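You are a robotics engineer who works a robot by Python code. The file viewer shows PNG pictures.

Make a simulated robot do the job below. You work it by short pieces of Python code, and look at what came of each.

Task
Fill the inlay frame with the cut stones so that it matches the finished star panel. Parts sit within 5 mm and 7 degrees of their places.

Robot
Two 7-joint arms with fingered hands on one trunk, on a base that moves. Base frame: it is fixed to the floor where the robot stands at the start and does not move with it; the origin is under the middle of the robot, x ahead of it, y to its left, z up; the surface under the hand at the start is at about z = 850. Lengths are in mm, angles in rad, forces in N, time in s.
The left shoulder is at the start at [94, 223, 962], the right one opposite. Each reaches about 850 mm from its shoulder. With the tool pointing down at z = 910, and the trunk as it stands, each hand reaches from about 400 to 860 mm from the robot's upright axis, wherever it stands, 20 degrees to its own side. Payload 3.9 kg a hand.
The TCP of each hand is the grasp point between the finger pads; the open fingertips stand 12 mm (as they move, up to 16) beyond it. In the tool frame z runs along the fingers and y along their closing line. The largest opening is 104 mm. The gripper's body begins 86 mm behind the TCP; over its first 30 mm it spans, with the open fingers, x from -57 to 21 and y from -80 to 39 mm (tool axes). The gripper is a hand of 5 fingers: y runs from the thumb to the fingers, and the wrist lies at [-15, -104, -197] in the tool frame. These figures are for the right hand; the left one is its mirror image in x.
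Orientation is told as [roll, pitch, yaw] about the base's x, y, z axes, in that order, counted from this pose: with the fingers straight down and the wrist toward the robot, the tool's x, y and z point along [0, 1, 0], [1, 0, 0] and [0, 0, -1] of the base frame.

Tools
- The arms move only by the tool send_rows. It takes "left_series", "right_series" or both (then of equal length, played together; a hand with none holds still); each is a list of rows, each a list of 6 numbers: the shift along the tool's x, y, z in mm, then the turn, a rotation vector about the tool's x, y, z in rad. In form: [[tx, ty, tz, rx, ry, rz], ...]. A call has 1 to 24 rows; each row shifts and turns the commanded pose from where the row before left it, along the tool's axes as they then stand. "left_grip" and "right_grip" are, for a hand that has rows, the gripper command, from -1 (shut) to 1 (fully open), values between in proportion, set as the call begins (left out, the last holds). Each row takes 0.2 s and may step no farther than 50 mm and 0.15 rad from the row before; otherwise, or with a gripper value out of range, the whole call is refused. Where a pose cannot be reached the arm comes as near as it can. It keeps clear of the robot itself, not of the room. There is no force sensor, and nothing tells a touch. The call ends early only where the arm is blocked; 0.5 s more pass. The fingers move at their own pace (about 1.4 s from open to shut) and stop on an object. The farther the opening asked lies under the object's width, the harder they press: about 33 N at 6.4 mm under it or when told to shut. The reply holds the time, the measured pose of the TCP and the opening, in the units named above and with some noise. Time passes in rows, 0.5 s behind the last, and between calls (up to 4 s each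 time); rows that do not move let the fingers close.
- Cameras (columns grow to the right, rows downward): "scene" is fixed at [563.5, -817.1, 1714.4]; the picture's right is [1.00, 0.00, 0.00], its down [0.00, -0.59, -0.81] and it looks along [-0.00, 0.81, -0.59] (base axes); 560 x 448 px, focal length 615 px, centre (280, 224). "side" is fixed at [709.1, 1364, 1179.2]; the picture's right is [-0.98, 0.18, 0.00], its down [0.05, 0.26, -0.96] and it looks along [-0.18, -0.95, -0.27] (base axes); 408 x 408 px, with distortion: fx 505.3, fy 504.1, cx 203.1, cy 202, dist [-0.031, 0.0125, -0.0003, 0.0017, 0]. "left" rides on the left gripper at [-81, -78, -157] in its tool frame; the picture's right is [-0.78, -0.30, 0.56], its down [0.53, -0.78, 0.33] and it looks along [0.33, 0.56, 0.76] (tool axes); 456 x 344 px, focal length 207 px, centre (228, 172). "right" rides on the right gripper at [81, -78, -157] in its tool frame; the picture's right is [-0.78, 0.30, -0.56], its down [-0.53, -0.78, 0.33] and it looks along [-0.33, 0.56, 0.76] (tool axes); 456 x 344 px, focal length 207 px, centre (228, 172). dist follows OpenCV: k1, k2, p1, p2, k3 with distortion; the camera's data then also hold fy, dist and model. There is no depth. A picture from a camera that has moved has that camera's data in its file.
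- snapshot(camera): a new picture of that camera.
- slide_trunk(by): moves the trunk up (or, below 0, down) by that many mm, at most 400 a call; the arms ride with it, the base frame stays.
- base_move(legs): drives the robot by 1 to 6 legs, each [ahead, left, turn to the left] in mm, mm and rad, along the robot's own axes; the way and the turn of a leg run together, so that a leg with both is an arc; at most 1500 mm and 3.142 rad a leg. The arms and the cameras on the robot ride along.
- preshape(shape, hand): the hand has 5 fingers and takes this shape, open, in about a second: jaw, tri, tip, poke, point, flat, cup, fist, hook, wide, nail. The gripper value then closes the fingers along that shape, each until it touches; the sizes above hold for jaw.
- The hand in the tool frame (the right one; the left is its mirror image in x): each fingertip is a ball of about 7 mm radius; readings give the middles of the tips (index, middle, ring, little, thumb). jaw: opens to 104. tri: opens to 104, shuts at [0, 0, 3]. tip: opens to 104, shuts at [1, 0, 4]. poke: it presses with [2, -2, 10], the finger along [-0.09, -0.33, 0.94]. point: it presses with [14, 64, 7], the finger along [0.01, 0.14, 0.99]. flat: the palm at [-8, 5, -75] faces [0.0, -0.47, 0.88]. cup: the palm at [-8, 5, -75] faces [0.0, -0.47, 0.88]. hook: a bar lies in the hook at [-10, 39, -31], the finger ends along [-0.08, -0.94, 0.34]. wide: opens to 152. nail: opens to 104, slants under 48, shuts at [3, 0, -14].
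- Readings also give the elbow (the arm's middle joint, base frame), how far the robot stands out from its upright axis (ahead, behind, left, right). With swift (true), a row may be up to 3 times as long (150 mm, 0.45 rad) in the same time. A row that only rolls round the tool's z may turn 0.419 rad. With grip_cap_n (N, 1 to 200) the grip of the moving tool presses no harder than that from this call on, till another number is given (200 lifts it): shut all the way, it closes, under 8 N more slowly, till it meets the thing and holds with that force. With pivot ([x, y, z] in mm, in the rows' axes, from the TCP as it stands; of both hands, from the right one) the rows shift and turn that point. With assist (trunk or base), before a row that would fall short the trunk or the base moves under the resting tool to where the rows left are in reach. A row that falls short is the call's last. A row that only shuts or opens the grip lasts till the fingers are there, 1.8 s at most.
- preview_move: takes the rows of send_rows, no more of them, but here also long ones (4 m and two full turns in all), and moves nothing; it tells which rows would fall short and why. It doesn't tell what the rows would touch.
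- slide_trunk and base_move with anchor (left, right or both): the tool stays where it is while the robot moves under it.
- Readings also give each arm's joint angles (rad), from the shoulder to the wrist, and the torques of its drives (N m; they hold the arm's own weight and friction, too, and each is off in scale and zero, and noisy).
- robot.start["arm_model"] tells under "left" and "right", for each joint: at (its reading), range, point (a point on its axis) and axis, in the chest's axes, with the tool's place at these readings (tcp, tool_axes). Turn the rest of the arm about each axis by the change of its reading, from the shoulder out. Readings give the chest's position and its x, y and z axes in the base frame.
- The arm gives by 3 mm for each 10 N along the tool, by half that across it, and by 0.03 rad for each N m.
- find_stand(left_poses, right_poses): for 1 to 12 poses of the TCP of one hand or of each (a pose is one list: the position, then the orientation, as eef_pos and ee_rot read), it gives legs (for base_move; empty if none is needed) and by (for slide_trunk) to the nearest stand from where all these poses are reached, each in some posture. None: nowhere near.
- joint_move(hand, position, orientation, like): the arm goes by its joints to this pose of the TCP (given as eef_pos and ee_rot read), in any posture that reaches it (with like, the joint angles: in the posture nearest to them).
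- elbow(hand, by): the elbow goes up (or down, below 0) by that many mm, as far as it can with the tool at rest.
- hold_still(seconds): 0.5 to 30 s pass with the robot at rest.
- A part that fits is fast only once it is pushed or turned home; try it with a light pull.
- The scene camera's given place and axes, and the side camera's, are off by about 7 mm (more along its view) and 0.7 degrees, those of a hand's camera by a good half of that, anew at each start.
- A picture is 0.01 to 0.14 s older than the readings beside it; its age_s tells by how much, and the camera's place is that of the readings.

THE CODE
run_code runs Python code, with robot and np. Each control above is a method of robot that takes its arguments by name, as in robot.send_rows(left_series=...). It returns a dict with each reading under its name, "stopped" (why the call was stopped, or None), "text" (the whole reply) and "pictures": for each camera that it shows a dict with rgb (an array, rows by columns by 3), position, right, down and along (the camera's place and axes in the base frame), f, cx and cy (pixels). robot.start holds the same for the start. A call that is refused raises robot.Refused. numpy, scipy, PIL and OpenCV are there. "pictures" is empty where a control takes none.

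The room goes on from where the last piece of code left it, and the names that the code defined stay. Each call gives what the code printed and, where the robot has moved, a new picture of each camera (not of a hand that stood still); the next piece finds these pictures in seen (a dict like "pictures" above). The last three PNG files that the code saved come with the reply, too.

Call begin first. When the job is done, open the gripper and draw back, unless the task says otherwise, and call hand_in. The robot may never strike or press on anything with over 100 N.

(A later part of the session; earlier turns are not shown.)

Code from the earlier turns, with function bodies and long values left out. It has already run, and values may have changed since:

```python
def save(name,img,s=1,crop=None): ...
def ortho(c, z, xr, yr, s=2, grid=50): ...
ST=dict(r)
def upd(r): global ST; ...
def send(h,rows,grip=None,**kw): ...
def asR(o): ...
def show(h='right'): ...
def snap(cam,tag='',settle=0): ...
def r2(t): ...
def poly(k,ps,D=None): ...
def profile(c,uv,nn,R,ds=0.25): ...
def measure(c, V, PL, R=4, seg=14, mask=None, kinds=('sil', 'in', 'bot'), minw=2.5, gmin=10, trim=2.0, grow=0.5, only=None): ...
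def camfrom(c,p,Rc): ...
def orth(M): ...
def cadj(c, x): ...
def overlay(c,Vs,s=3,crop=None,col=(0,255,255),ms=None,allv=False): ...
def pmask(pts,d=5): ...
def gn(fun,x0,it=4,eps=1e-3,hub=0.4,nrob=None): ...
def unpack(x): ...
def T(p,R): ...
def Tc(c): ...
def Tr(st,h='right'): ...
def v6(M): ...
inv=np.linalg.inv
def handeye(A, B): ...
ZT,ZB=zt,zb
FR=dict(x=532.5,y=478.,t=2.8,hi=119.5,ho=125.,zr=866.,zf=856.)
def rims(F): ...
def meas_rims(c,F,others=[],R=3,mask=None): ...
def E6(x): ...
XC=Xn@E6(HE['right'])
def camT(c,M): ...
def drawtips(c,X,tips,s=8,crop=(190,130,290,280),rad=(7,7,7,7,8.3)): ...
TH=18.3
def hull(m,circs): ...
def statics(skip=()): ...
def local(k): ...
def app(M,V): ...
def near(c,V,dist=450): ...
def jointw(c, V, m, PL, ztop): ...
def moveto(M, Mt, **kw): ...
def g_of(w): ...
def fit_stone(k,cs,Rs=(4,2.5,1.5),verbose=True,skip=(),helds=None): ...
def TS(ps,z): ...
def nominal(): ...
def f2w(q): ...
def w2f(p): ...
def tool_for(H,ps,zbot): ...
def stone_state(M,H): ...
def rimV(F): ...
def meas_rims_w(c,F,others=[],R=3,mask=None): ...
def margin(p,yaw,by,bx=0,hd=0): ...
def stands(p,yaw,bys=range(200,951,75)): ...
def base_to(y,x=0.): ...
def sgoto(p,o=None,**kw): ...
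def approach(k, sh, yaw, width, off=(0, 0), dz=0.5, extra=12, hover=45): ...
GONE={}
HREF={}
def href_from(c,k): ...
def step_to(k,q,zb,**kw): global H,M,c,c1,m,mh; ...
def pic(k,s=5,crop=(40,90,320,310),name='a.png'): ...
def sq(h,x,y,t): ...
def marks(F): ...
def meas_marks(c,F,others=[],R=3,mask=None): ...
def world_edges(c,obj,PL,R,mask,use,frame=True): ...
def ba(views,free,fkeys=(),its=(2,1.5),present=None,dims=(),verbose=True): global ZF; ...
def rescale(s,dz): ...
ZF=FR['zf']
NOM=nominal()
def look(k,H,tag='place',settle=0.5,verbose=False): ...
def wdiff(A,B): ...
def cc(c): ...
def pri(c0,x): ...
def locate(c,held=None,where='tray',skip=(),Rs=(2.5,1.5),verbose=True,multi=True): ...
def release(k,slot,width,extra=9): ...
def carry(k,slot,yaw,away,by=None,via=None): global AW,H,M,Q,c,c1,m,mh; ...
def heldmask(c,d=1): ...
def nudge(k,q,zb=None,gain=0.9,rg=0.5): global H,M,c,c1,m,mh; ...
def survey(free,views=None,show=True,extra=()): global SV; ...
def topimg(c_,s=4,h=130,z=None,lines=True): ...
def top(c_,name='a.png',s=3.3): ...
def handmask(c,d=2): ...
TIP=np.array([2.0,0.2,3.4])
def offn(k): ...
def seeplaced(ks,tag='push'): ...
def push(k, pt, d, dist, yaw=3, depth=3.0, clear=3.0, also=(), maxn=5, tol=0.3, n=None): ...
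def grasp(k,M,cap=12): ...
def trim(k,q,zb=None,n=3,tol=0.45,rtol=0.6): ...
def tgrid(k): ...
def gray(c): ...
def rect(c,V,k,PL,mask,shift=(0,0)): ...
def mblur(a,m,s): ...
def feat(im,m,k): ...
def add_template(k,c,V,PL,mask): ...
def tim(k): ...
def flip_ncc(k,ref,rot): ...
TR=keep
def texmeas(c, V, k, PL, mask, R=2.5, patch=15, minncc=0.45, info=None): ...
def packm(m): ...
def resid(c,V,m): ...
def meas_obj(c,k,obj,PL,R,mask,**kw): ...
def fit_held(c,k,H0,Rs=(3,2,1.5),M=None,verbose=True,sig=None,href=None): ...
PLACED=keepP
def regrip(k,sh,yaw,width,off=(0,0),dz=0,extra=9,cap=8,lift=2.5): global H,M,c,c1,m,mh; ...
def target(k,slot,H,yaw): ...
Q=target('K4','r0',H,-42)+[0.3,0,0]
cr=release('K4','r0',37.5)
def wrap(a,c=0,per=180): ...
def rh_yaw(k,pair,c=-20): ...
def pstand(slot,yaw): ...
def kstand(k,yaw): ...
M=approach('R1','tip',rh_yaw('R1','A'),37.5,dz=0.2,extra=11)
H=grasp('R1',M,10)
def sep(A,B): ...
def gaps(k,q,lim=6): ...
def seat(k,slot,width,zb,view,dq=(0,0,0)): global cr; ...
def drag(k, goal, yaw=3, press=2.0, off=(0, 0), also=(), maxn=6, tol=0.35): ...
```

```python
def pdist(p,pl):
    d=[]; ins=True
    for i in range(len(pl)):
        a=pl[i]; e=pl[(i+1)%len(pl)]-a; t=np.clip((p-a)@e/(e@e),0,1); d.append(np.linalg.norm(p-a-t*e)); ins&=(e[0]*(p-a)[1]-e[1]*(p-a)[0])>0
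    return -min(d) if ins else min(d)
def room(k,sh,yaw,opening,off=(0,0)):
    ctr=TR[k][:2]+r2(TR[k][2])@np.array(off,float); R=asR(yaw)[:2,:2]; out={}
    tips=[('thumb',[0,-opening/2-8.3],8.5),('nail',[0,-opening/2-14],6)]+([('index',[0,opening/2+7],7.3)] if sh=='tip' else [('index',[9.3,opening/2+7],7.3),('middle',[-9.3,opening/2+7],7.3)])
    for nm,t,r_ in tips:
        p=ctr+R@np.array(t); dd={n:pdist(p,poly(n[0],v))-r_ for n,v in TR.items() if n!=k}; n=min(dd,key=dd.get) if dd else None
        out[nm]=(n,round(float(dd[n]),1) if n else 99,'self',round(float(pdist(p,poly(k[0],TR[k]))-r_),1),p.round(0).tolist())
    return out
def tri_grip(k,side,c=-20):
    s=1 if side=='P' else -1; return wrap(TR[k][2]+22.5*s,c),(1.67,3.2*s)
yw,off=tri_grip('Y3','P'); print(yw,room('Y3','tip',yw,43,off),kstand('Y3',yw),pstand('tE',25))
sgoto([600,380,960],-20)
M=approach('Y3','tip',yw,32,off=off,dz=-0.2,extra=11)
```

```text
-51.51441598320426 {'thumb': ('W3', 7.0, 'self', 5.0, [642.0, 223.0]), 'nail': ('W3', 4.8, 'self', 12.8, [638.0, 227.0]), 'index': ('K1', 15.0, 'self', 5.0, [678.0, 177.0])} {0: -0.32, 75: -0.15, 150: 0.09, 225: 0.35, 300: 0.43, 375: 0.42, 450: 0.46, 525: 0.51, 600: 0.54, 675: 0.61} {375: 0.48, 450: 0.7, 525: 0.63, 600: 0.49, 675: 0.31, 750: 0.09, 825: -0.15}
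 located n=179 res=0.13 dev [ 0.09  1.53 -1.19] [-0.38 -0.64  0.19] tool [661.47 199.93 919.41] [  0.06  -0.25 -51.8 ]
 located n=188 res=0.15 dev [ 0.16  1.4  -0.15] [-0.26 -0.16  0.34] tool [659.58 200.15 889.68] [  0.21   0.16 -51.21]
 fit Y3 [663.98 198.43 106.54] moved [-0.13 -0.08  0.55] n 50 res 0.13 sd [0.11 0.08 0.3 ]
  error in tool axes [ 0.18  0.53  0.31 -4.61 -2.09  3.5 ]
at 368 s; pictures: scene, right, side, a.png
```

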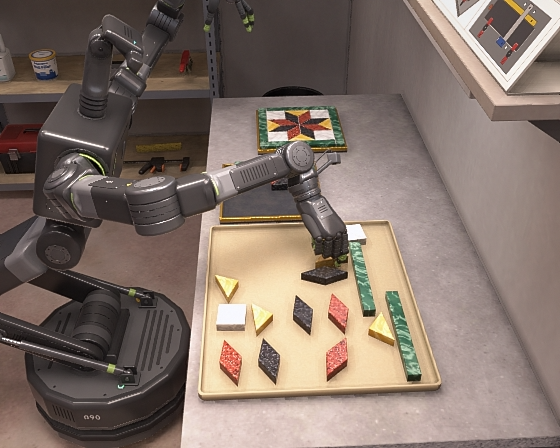

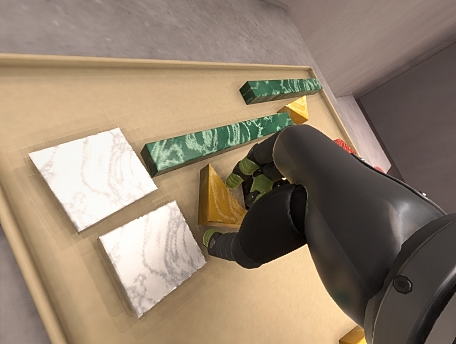

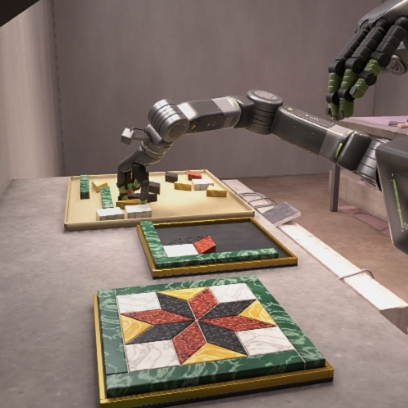

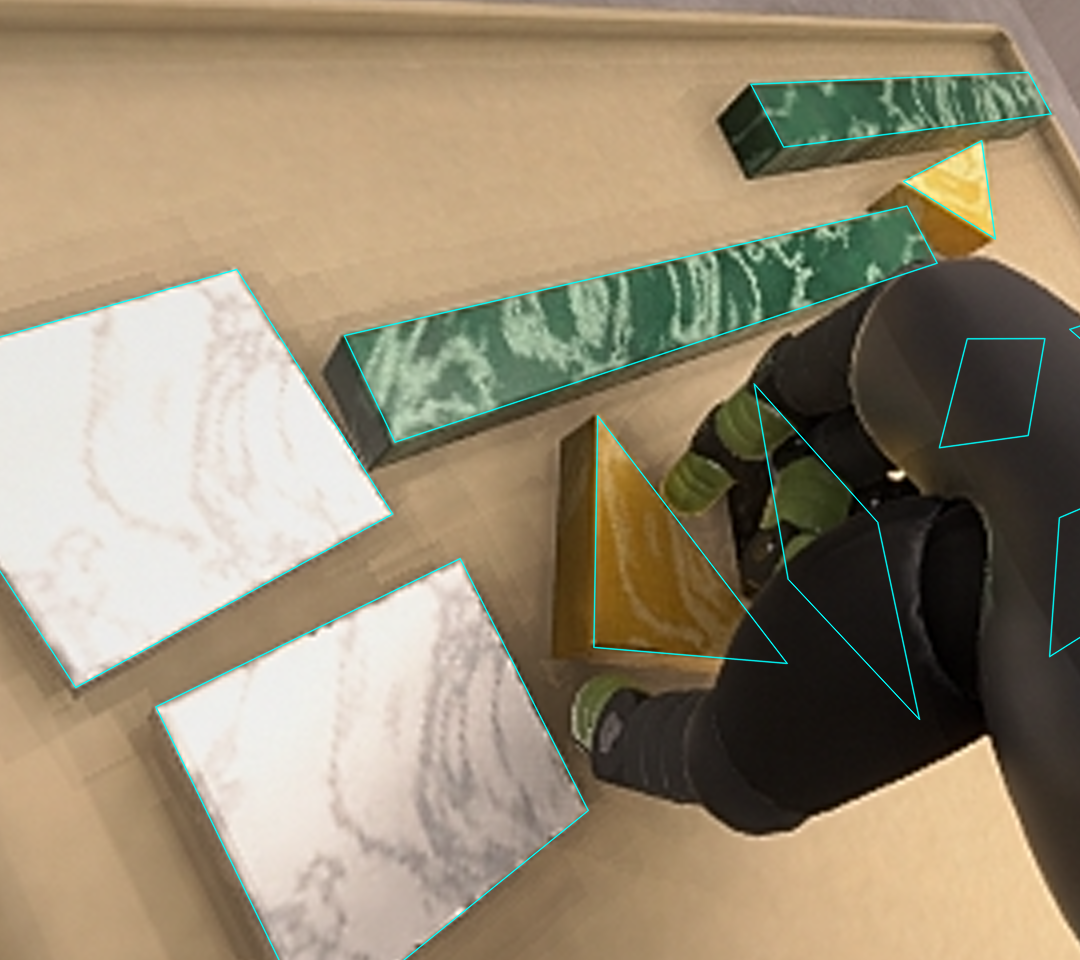

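```python
H=grasp('Y3',M,8)
for i in range(3):
    c=snap('right','creep',3); H,mh=fit_held(c,'Y3',H); print(ST['right_opening'],ST['right_fingertips'][0],ST['right_fingertips'][4])
save('a.png',overlay(camT(c,XC),[app(H,local('Y'))],5,crop=(160,140,300,280),ms=[mh],allv=True))
```

```text
held n=30 tex=10 res=0.18 change since closing [ 0.57  0.4  -0.    0.    0.03 -7.96] top centre [ 2.73  2.62 -0.5 ] tilt [0.27 0.12]
25.7 [[-0.5, 19.0, 4.3], [-9.0, -2.0, -58.4], [-24.3, -4.8, -66.1], [-36.4, -5.9, -70.1], [-0.5, -20.3, 3.3]]
 held n=31 tex=12 res=0.18 change since closing [  3.05   0.02   0.46   8.3  -26.82 -11.5 ] top centre [5.92 2.64 0.05] tilt [ 0.73 -1.42]
 held n=15 tex=0 res=0.11 change since closing [ 1.28  0.19  0.19  1.23 12.87 -9.49] top centre [ 3.99  2.79 -0.35] tilt [0.34 0.85]
0.0 [2.3, 3.4, 3.7] [-1.6, -7.0, 2.9]
 held n=14 tex=0 res=0.17 change since closing [ 1.1   0.2   0.12 -2.28 12.03 -8.42] top centre [ 3.81  2.79 -0.42] tilt [0.14 0.81]
0.0 [2.0, 3.7, 3.4] [-1.1, -5.5, 2.8]
 held n=13 tex=0 res=0.14 change since closing [ 0.91  0.17  0.12 -2.68  3.07 -4.29] top centre [ 3.64  2.77 -0.4 ] tilt [0.11 0.29]
0.0 [2.0, 3.7, 3.4] [-1.1, -5.5, 2.8]
at 384 s; pictures: scene, right, side, b.png, a.png
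```

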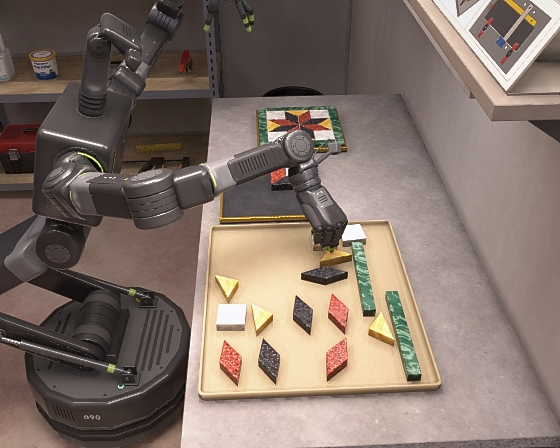

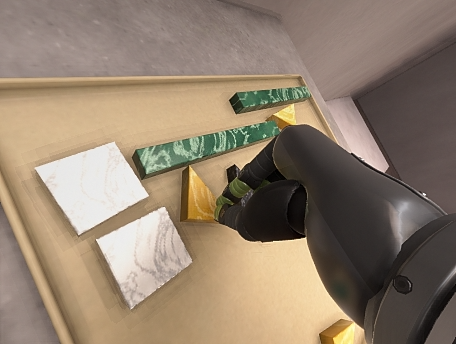

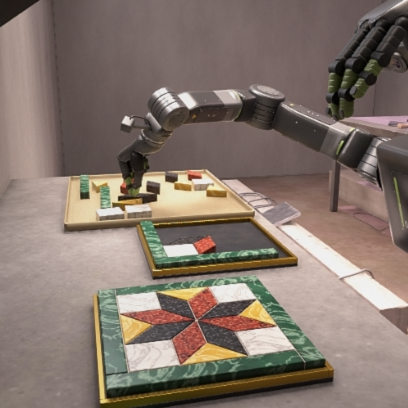

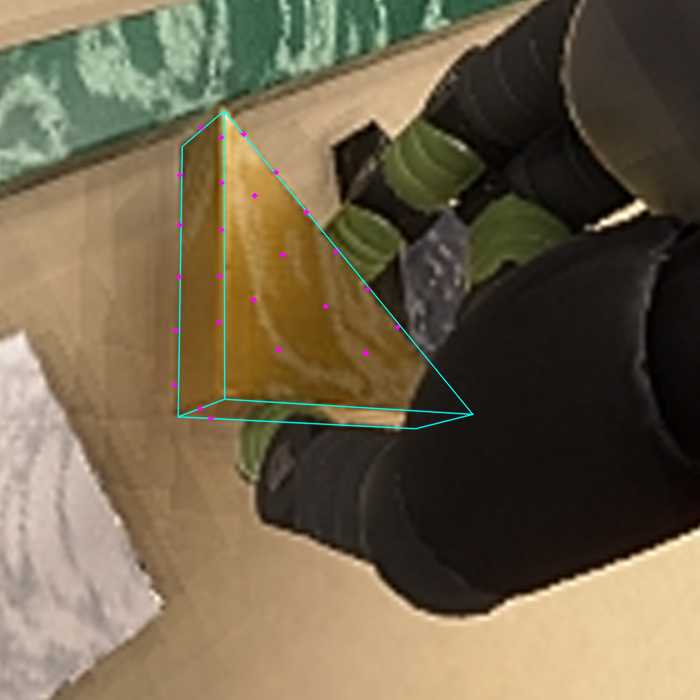

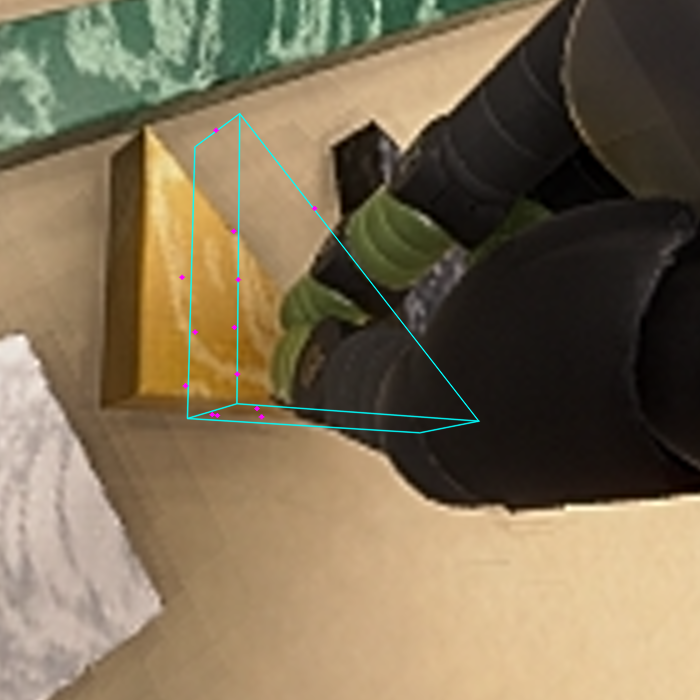

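```python
send('right',[[0,0,-6,0,0,0]]*5,grip=g_of(50))
sgoto([640,150,950],-20); c=snap('right','hover',0.5); c1,M,m=locate(c)
save('a.png',ortho(c1,ZT,(600,780),(100,320),4,grid=20))
```

```text
located n=176 res=0.13 dev [1.04 0.86 0.05] [-0.03  0.03  0.37] tool [639.26 150.02 947.56] [  0.23  -0.19 -20.04]
at 389 s; pictures: scene, right, side, a.png
```

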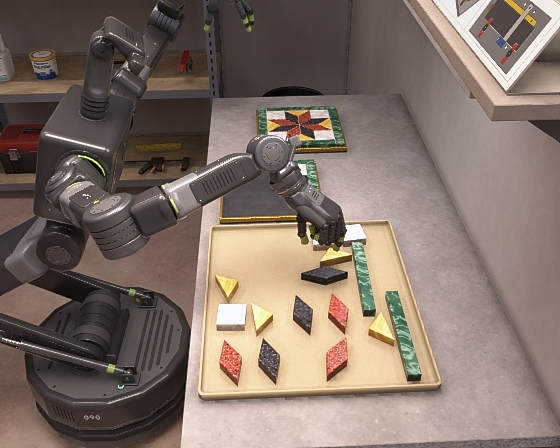

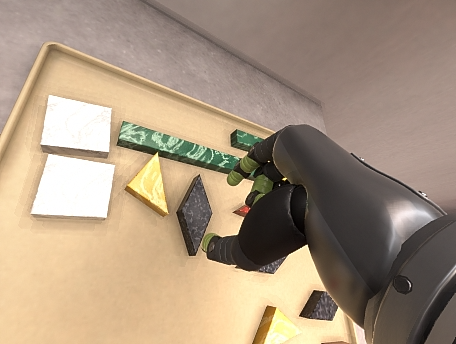

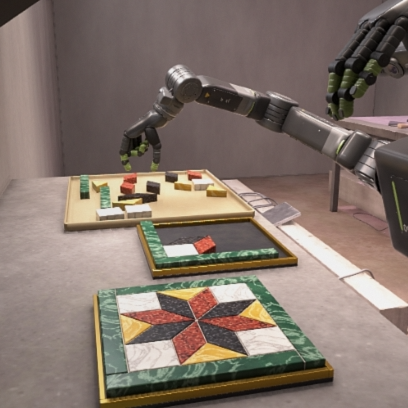

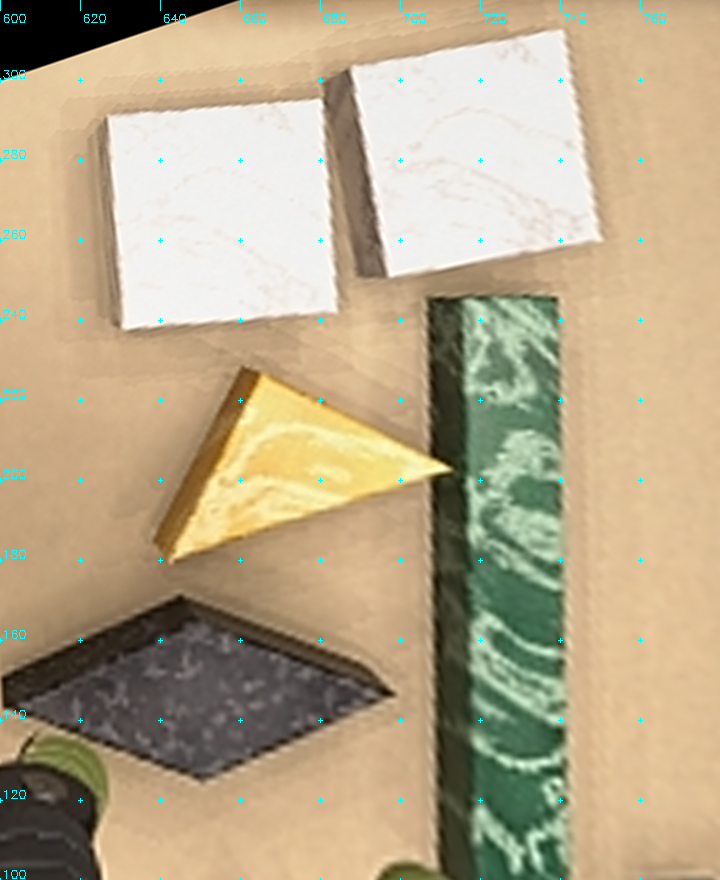

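```python
TR['Y3']=np.array([673.5,203.3,108.5]); GONE.pop('Y3')
TR['G2']=TR['G2']+[3,0,-1.6]
c1,M,m=locate(c,skip=('Y3','G2')); fit_stone('Y3',[c]); fit_stone('G2',[c])
print(room('Y1','tri',TR['Y1'][2],39,(2.9,0)),kstand('Y1',25),pstand('tN',-87))
sgoto([560,330,960],0); base_to(200)
upd(robot.preshape(shape='tri',hand='right'))
sgoto([450,110,925],25,grip=g_of(39)); c=snap('right','hover',0.5); c1,M,m=locate(c); fit_stone('Y1',[c])
save('a.png',ortho(c1,865,(380,520),(40,200),5,grid=10))
```

```text
located n=155 res=0.12 dev [1.06 0.88 0.04] [-0.03  0.03  0.35] tool [639.28 150.04 947.54] [  0.23  -0.19 -20.04]
 fit Y3 [672.84 202.55 108.26] moved [-0.66 -0.75 -0.24] n 26 res 0.07 sd [0.12 0.1  0.35]
 fit G2 [729.48 139.39  91.18] moved [0.08 0.66 0.18] n 44 res 0.10 sd [0.11 0.1  0.12]
{'thumb': ('W1', 40.8, 'self', 4.1, [425.0, 99.0]), 'nail': ('W1', 42.4, 'self', 12.3, [420.0, 96.0]), 'index': ('W1', 73.0, 'self', 2.6, [470.0, 130.0]), 'middle': ('W1', 56.4, 'self', 2.6, [478.0, 113.0])} {0: 0.54, 75: 0.42, 150: 0.28, 225: 0.2, 300: 0.19, 375: 0.24, 450: 0.06, 525: -0.12, 600: -0.28, 675: -0.44} {375: -0.24, 450: -0.07, 525: 0.11, 600: 0.23, 675: 0.23, 750: 0.25, 825: 0.2}
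 base [-2.3, 195.7, 0.005]
 located n=147 res=0.13 dev [-0.21  0.84 -0.11] [ 0.19 -0.08  0.1 ] tool [450.08 111.22 923.6 ] [-0.18 -0.03 24.94]
 fit Y1 [447.56 109.41  25.9 ] moved [0.14 0.23 0.49] n 21 res 0.15 sd [0.13 0.16 0.5 ]
at 396 s; pictures: scene, right, left, side, a.png
```

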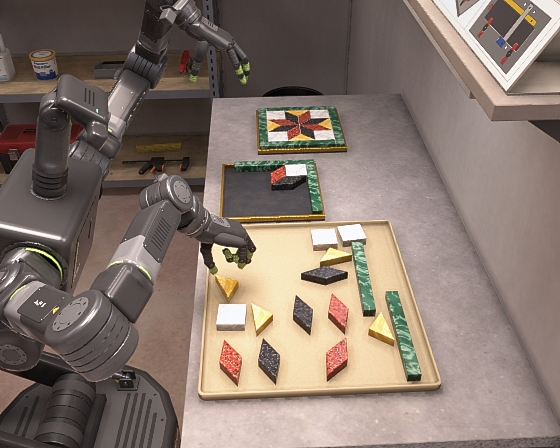

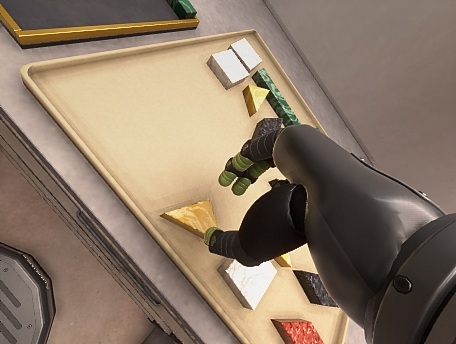

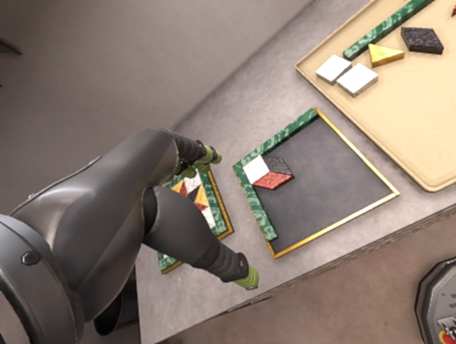

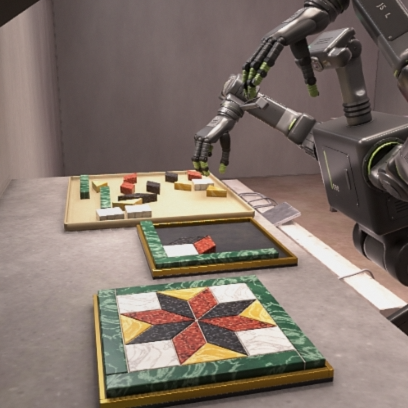

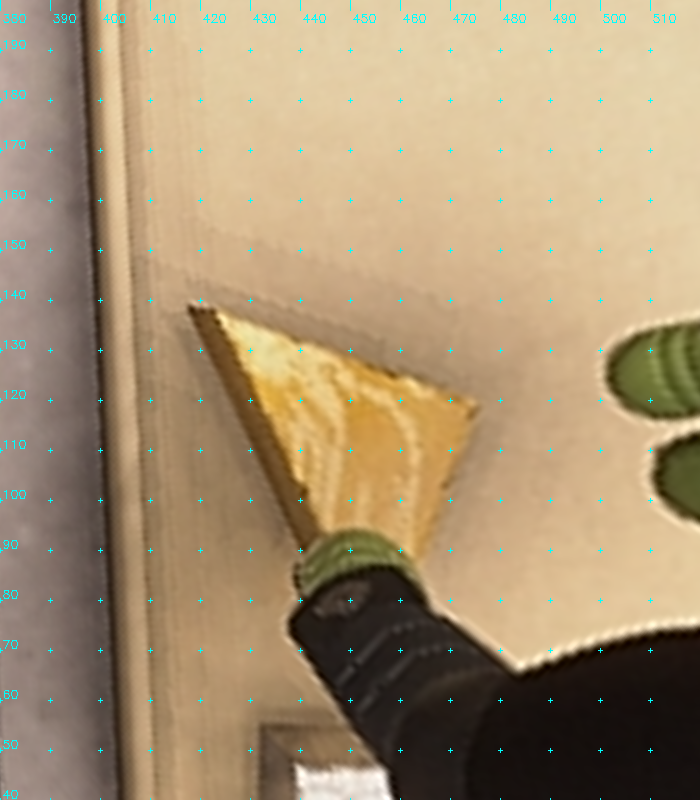

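```python
def grasp_test(k,M,cap=10,wait=(2,4,4)):
    send('right',[[0]*6],grip=-1,grip_cap_n=cap); upd(robot.hold_still(seconds=0.5))
    c=snap('right','closed'); c['loc']=M@XC
    H0=inv(M)@TS(TR[k],ZT); HREF[k]=H0; H,m=fit_held(c,k,H0,sig=[3,3,0.05,1,1,80],Rs=(3.5,2,1.5)); HREF[k]=H; print(ST['right_opening'],ST['right_fingertips'])
    send('right',[[0,0,-2,0,0,0]]*2)
    for w in wait:
        c=snap('right','creep',w); H,m=fit_held(c,k,H); print('  ',ST['right_opening'],[ST['right_fingertips'][i] for i in(0,1,4)])
    save('b.png',overlay(camT(c,XC),[app(H,local(k[0]))],5,crop=(160,140,300,280),ms=[m],allv=True))
    return H
M=approach('Y1','tri',TR['Y1'][2],30.5,off=(2.9,0),dz=-0.2,extra=10)
H=grasp_test('Y1',M,8)
```

```text
located n=123 res=0.15 dev [0.34 0.46 0.2 ] [ 0.34  0.03 -0.04] tool [451.59 111.07 918.74] [ 0.26 -0.2  25.92]
 located n=128 res=0.17 dev [-0.49  0.4  -0.49] [ 0.09 -0.16  0.23] tool [450.25 109.8  891.46] [-0.32  0.26 25.84]
 fit Y1 [447.66 109.57  25.96] moved [0.1  0.16 0.06] n 43 res 0.13 sd [0.1  0.12 0.35]
  error in tool axes [ 1.03 -0.61  0.91  2.1   3.6   0.93]
  error in tool axes [ 0.12  0.03 -0.1   2.13  2.38 -0.1 ]
 held n=27 tex=12 res=0.16 change since closing [  0.65   0.28  -0.     0.03  -0.03 -25.96] top centre [ 0.45 -2.65 -0.1 ] tilt [-0.12 -0.13]
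27.6 [[8.5, 20.5, 4.6], [-8.6, 19.5, 4.4], [-25.1, -7.2, -61.3], [-36.6, -7.4, -66.8], [0.6, -21.0, 3.6]]
 held n=27 tex=12 res=0.16 change since closing [ 0.01  0.09 -0.03  9.72 15.33  4.03] top centre [ 0.42 -2.52 -0.16] tilt [0.43 0.74]
   26.9 [[8.5, 20.5, 4.6], [-8.6, 19.5, 4.4], [0.6, -21.0, 3.6]]
 held n=27 tex=12 res=0.11 change since closing [ 0.11 -0.27  0.12  4.06 -6.11  3.64] top centre [ 0.6  -2.89  0.01] tilt [ 0.11 -0.48]
   26.8 [[8.5, 20.5, 4.6], [-8.6, 19.5, 4.4], [1.1, -22.2, 2.7]]
 held n=26 tex=12 res=0.16 change since closing [ -0.28  -0.17   0.03   7.49   4.72 -14.47] top centre [ 0.12 -2.8  -0.1 ] tilt [0.31 0.13]
   25.1 [[8.5, 20.5, 4.6], [-8.3, 19.7, 3.7], [-0.7, -21.5, 3.4]]
at 414 s; pictures: scene, right, side, a.png, b.png
```

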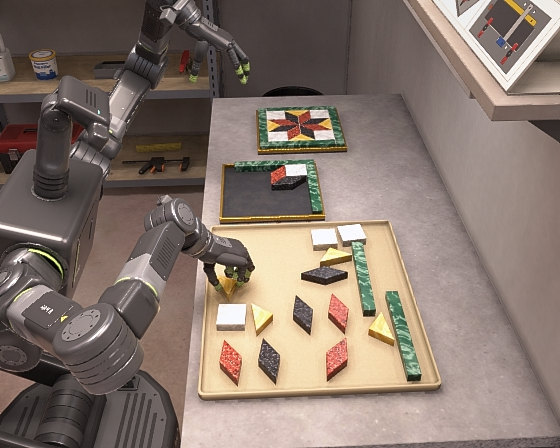

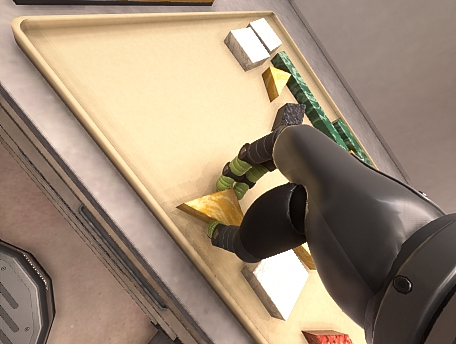

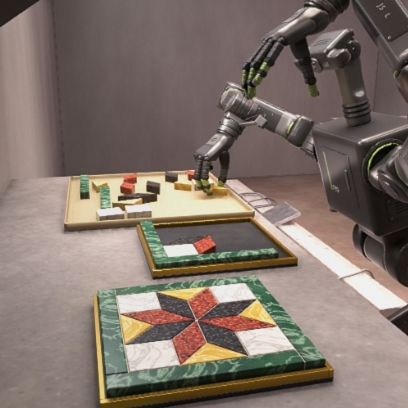

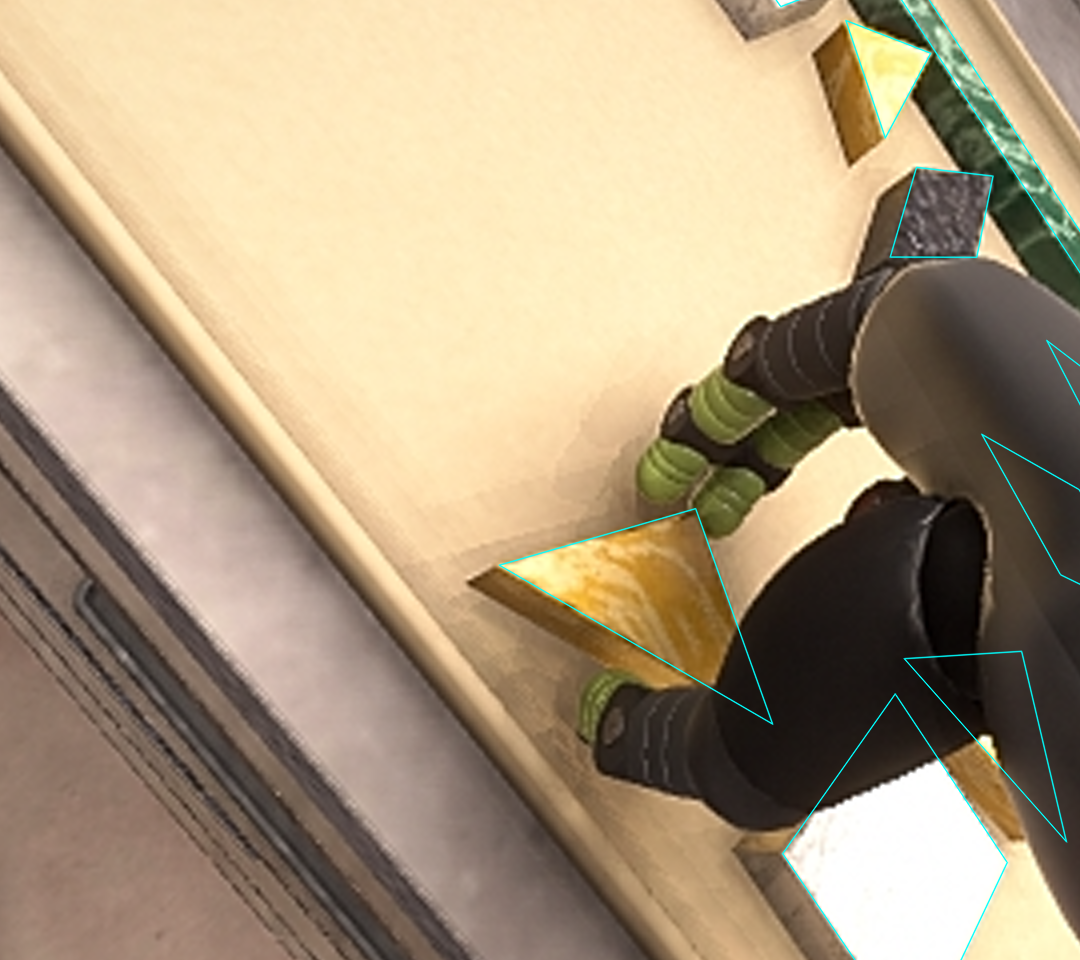

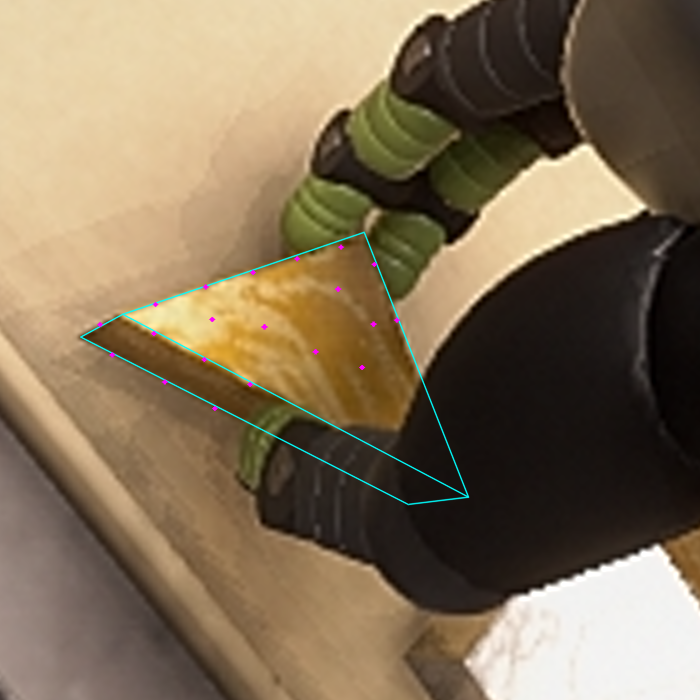

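```python
SH=np.array([1.2,1.1,0])
send('right',[[0,0,-4,0,0,0]]*5); GONE['Y1']=TR.pop('Y1')
carry('Y1','tN',-87,[-4,-1.5],by=680,via=([540,100,945],0)); show(); print(gaps('Y1',stone_state(M,H)[0]))
```

```text
target [  1.2   82.26 -90.  ] tool yaw -89.5
 base [8.2, 688.4, -0.006]
 held n=26 tex=12 res=0.06 change since closing [-0.29  0.08 -0.04  4.74 12.18 -0.87] top centre [ 0.12 -2.55 -0.16] tilt [0.15 0.56]
 located n=215 res=0.21 dev [ 0.12  0.83 -0.95] [0.62 0.37 0.02] tool [523.94 557.04 903.78] [  0.03  -0.   -89.45]
  stone in frame [ -3.31  82.54 -90.7 ] bottom 29.2 tilt [-0.59 -0.15] | in tool [ 0.12 -2.55 -0.16] [0.15 0.56] open 25.2
  stone in frame [ -2.84  81.45 -90.9 ] bottom 24.0 tilt [1.11 0.03] | in tool [ 0.46 -2.48 -0.18] [ 0.06 -0.61] open 27.5
right [525.2, 554.1, 899.5] [ -0.52  -0.06 -88.87] open 27.5 q [2.552, 0.23, -2.075, 1.578, -1.194, 1.885, -0.524] t 428.0
{'G3': 2.11, 'R1': 4.3}
at 428 s; pictures: scene, right, left, side, a.png
```

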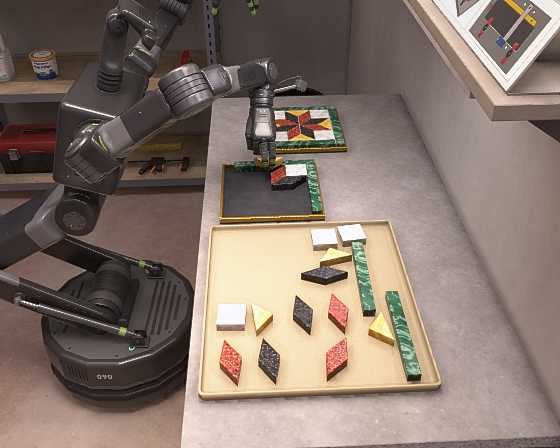

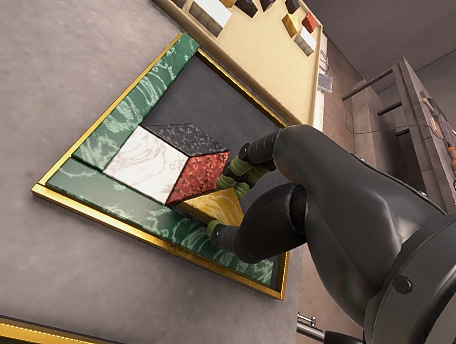

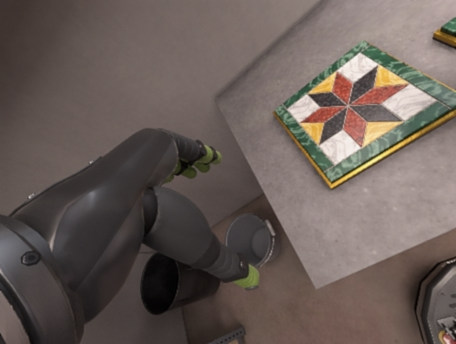

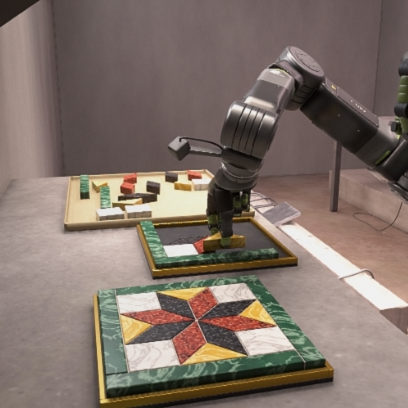

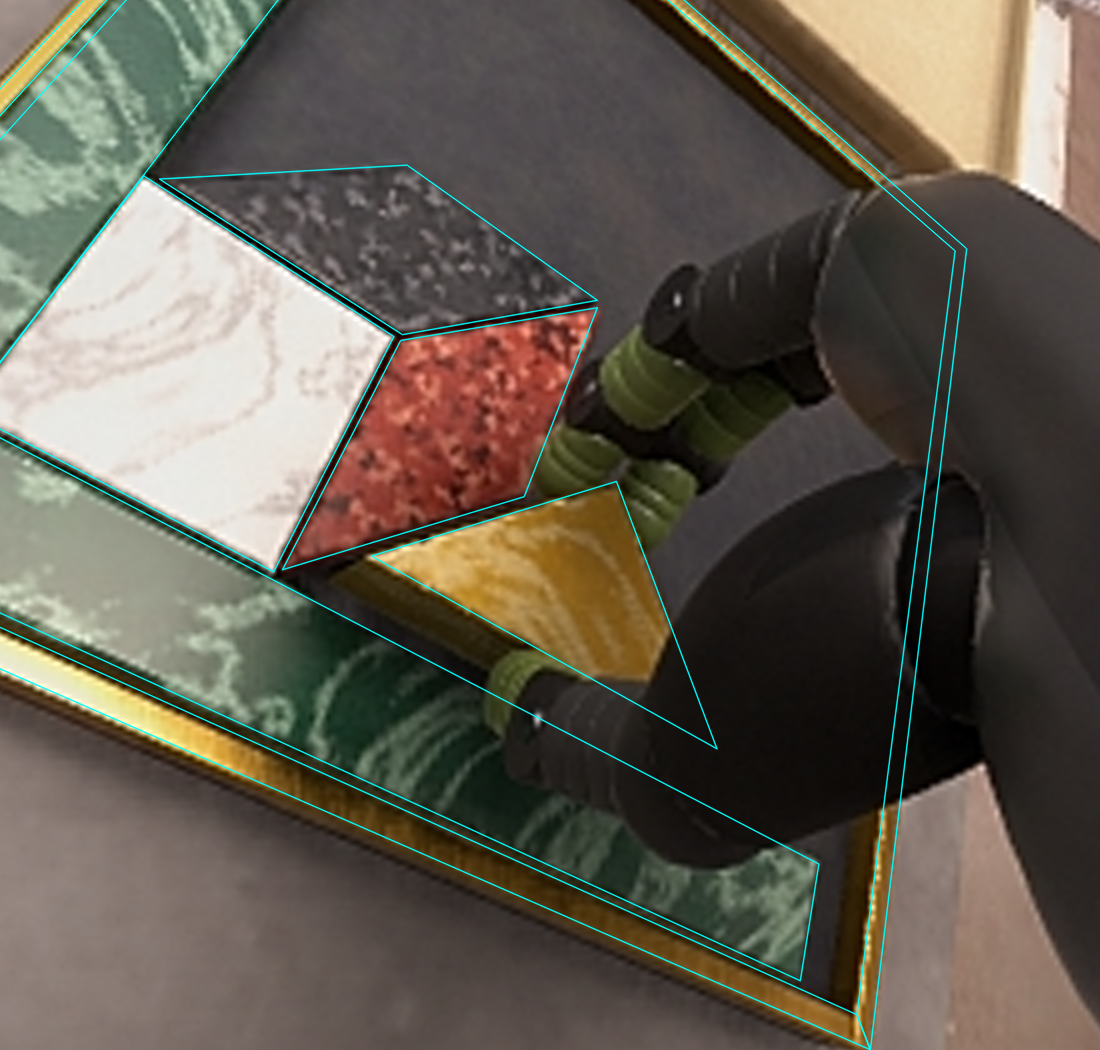

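```python
seat('Y1','tN',30.5,13.8,([540,480,945],0))
```

```text
gaps now {'G3': 2.11, 'R1': 4.3} at target {'G3': 1.72, 'W2': 4.24, 'R1': 2.16}
  stone in frame [ -1.77  80.35 -90.06] bottom 14.3 tilt [0.45 0.22] | in tool [ 0.45 -2.48 -0.17] [ 0.09 -0.69] open 27.5
 gaps now {'G3': 3.68, 'R1': 2.92}
  stone in frame [  1.21  81.95 -90.04] bottom 13.5 tilt [0.03 0.21] | in tool [ 0.44 -2.49 -0.19] [ 0.11 -0.74] open 27.5
 gaps now {'G3': 2.07, 'W2': 4.22, 'R1': 1.94}
ba n=427 res=0.11 {} {} view dev rms [0.52 0.35 0.46 0.29 0.87 0.24]
   Y1 tN off nominal [ 1.46 -1.59  0.78] sd [0.12 0.09 0.35] moved [ 0.36 -2.36  0.82]
released at [ 1.21  0.79 -0.04] gaps {'G3': 3.91, 'W2': 4.15, 'R1': -0.13}
at 439 s; pictures: scene, right, side, a.png
```

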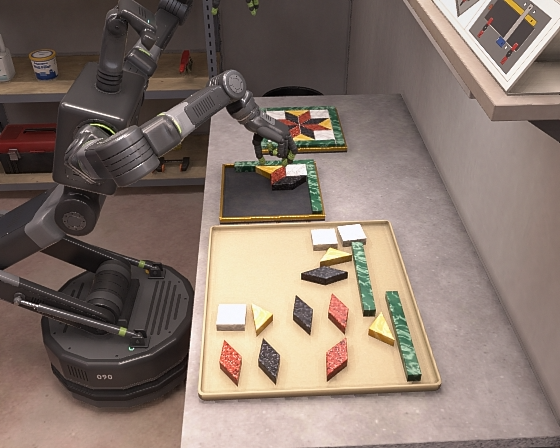

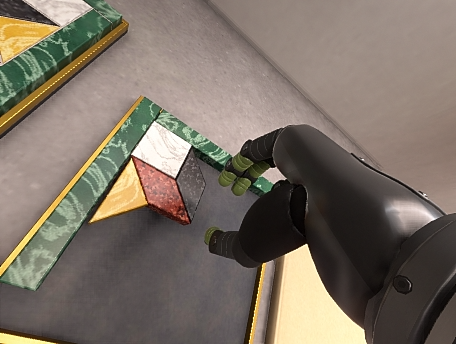

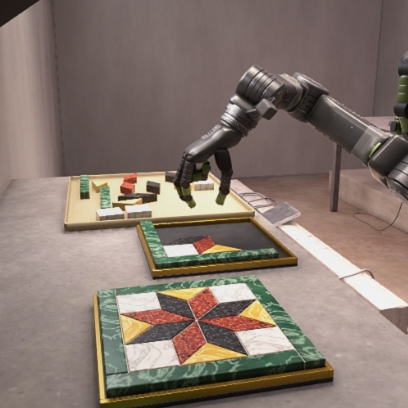

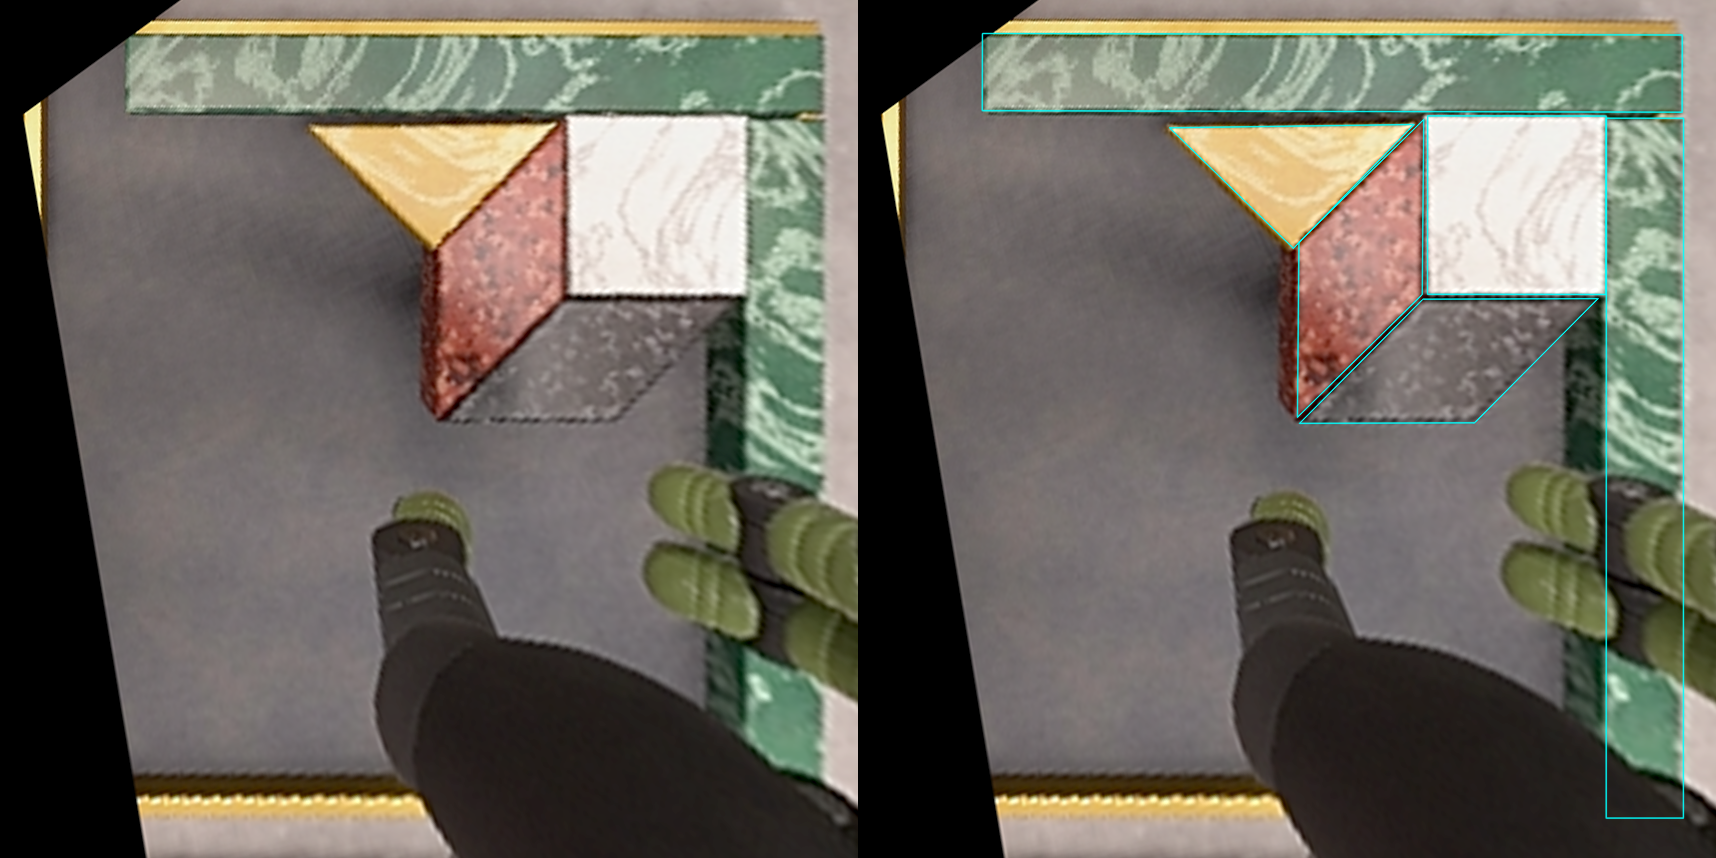

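```python
def hitpt(k,d):
    # where the line through the stone's centre along d enters the stone; also the inward normal
    q=w2f(PLACED[k]); pl=poly(k[0],q); d=np.array(d,float)/np.linalg.norm(d); best=(1e9,None)
    for i in range(len(pl)):
        e=pl[(i+1)%len(pl)]-pl[i]; n=np.array([-e[1],e[0]])/np.linalg.norm(e)
        if n@d>1e-6:
            t=((q[:2]-pl[i])@n)/(n@d)
            if t<best[0]: best=(t,n)
    return q[:2]-best[0]*d,best[1]
d=r2(68)@[1,0]; pt,n=hitpt('Y1',d); print(pt,n)
push('Y1',pt,d,2.3,yaw=10,n=n,depth=2.5)
survey(['Y1','R1'],[([540,480,945],0)]); print(gaps('Y1',w2f(PLACED['Y1'])))
```

```text
[-5.6  62.08] [0.7  0.72]
   {'Y1': array([ 1.64, -1.83,  0.79])}
   {'Y1': array([ 1.8 , -1.87,  1.25])}
   finger error [-0.06 -0.69 -0.13]
   {'Y1': array([ 2.38, -0.75,  1.58])}
   moved 1.28 finger -0.03
   {'Y1': array([ 2.96, -0.18,  1.94])}
   moved 2.02 finger 0.89
ba n=380 res=0.09 {} {} view dev rms [0.35 0.88 0.24 0.09 0.4  0.07]
   Y1 tN off nominal [ 2.77 -0.05  1.66] sd [0.12 0.09 0.35] moved [-0.19  0.12 -0.29]
   R1 r1 off nominal [ 2.83  1.43 -0.37] sd [0.1  0.09 0.24] moved [ 0.23 -0.23  0.11]
{'G3': 1.8, 'W2': 3.04, 'R1': 0.09}
at 452 s; pictures: scene, right, side, a.png
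```

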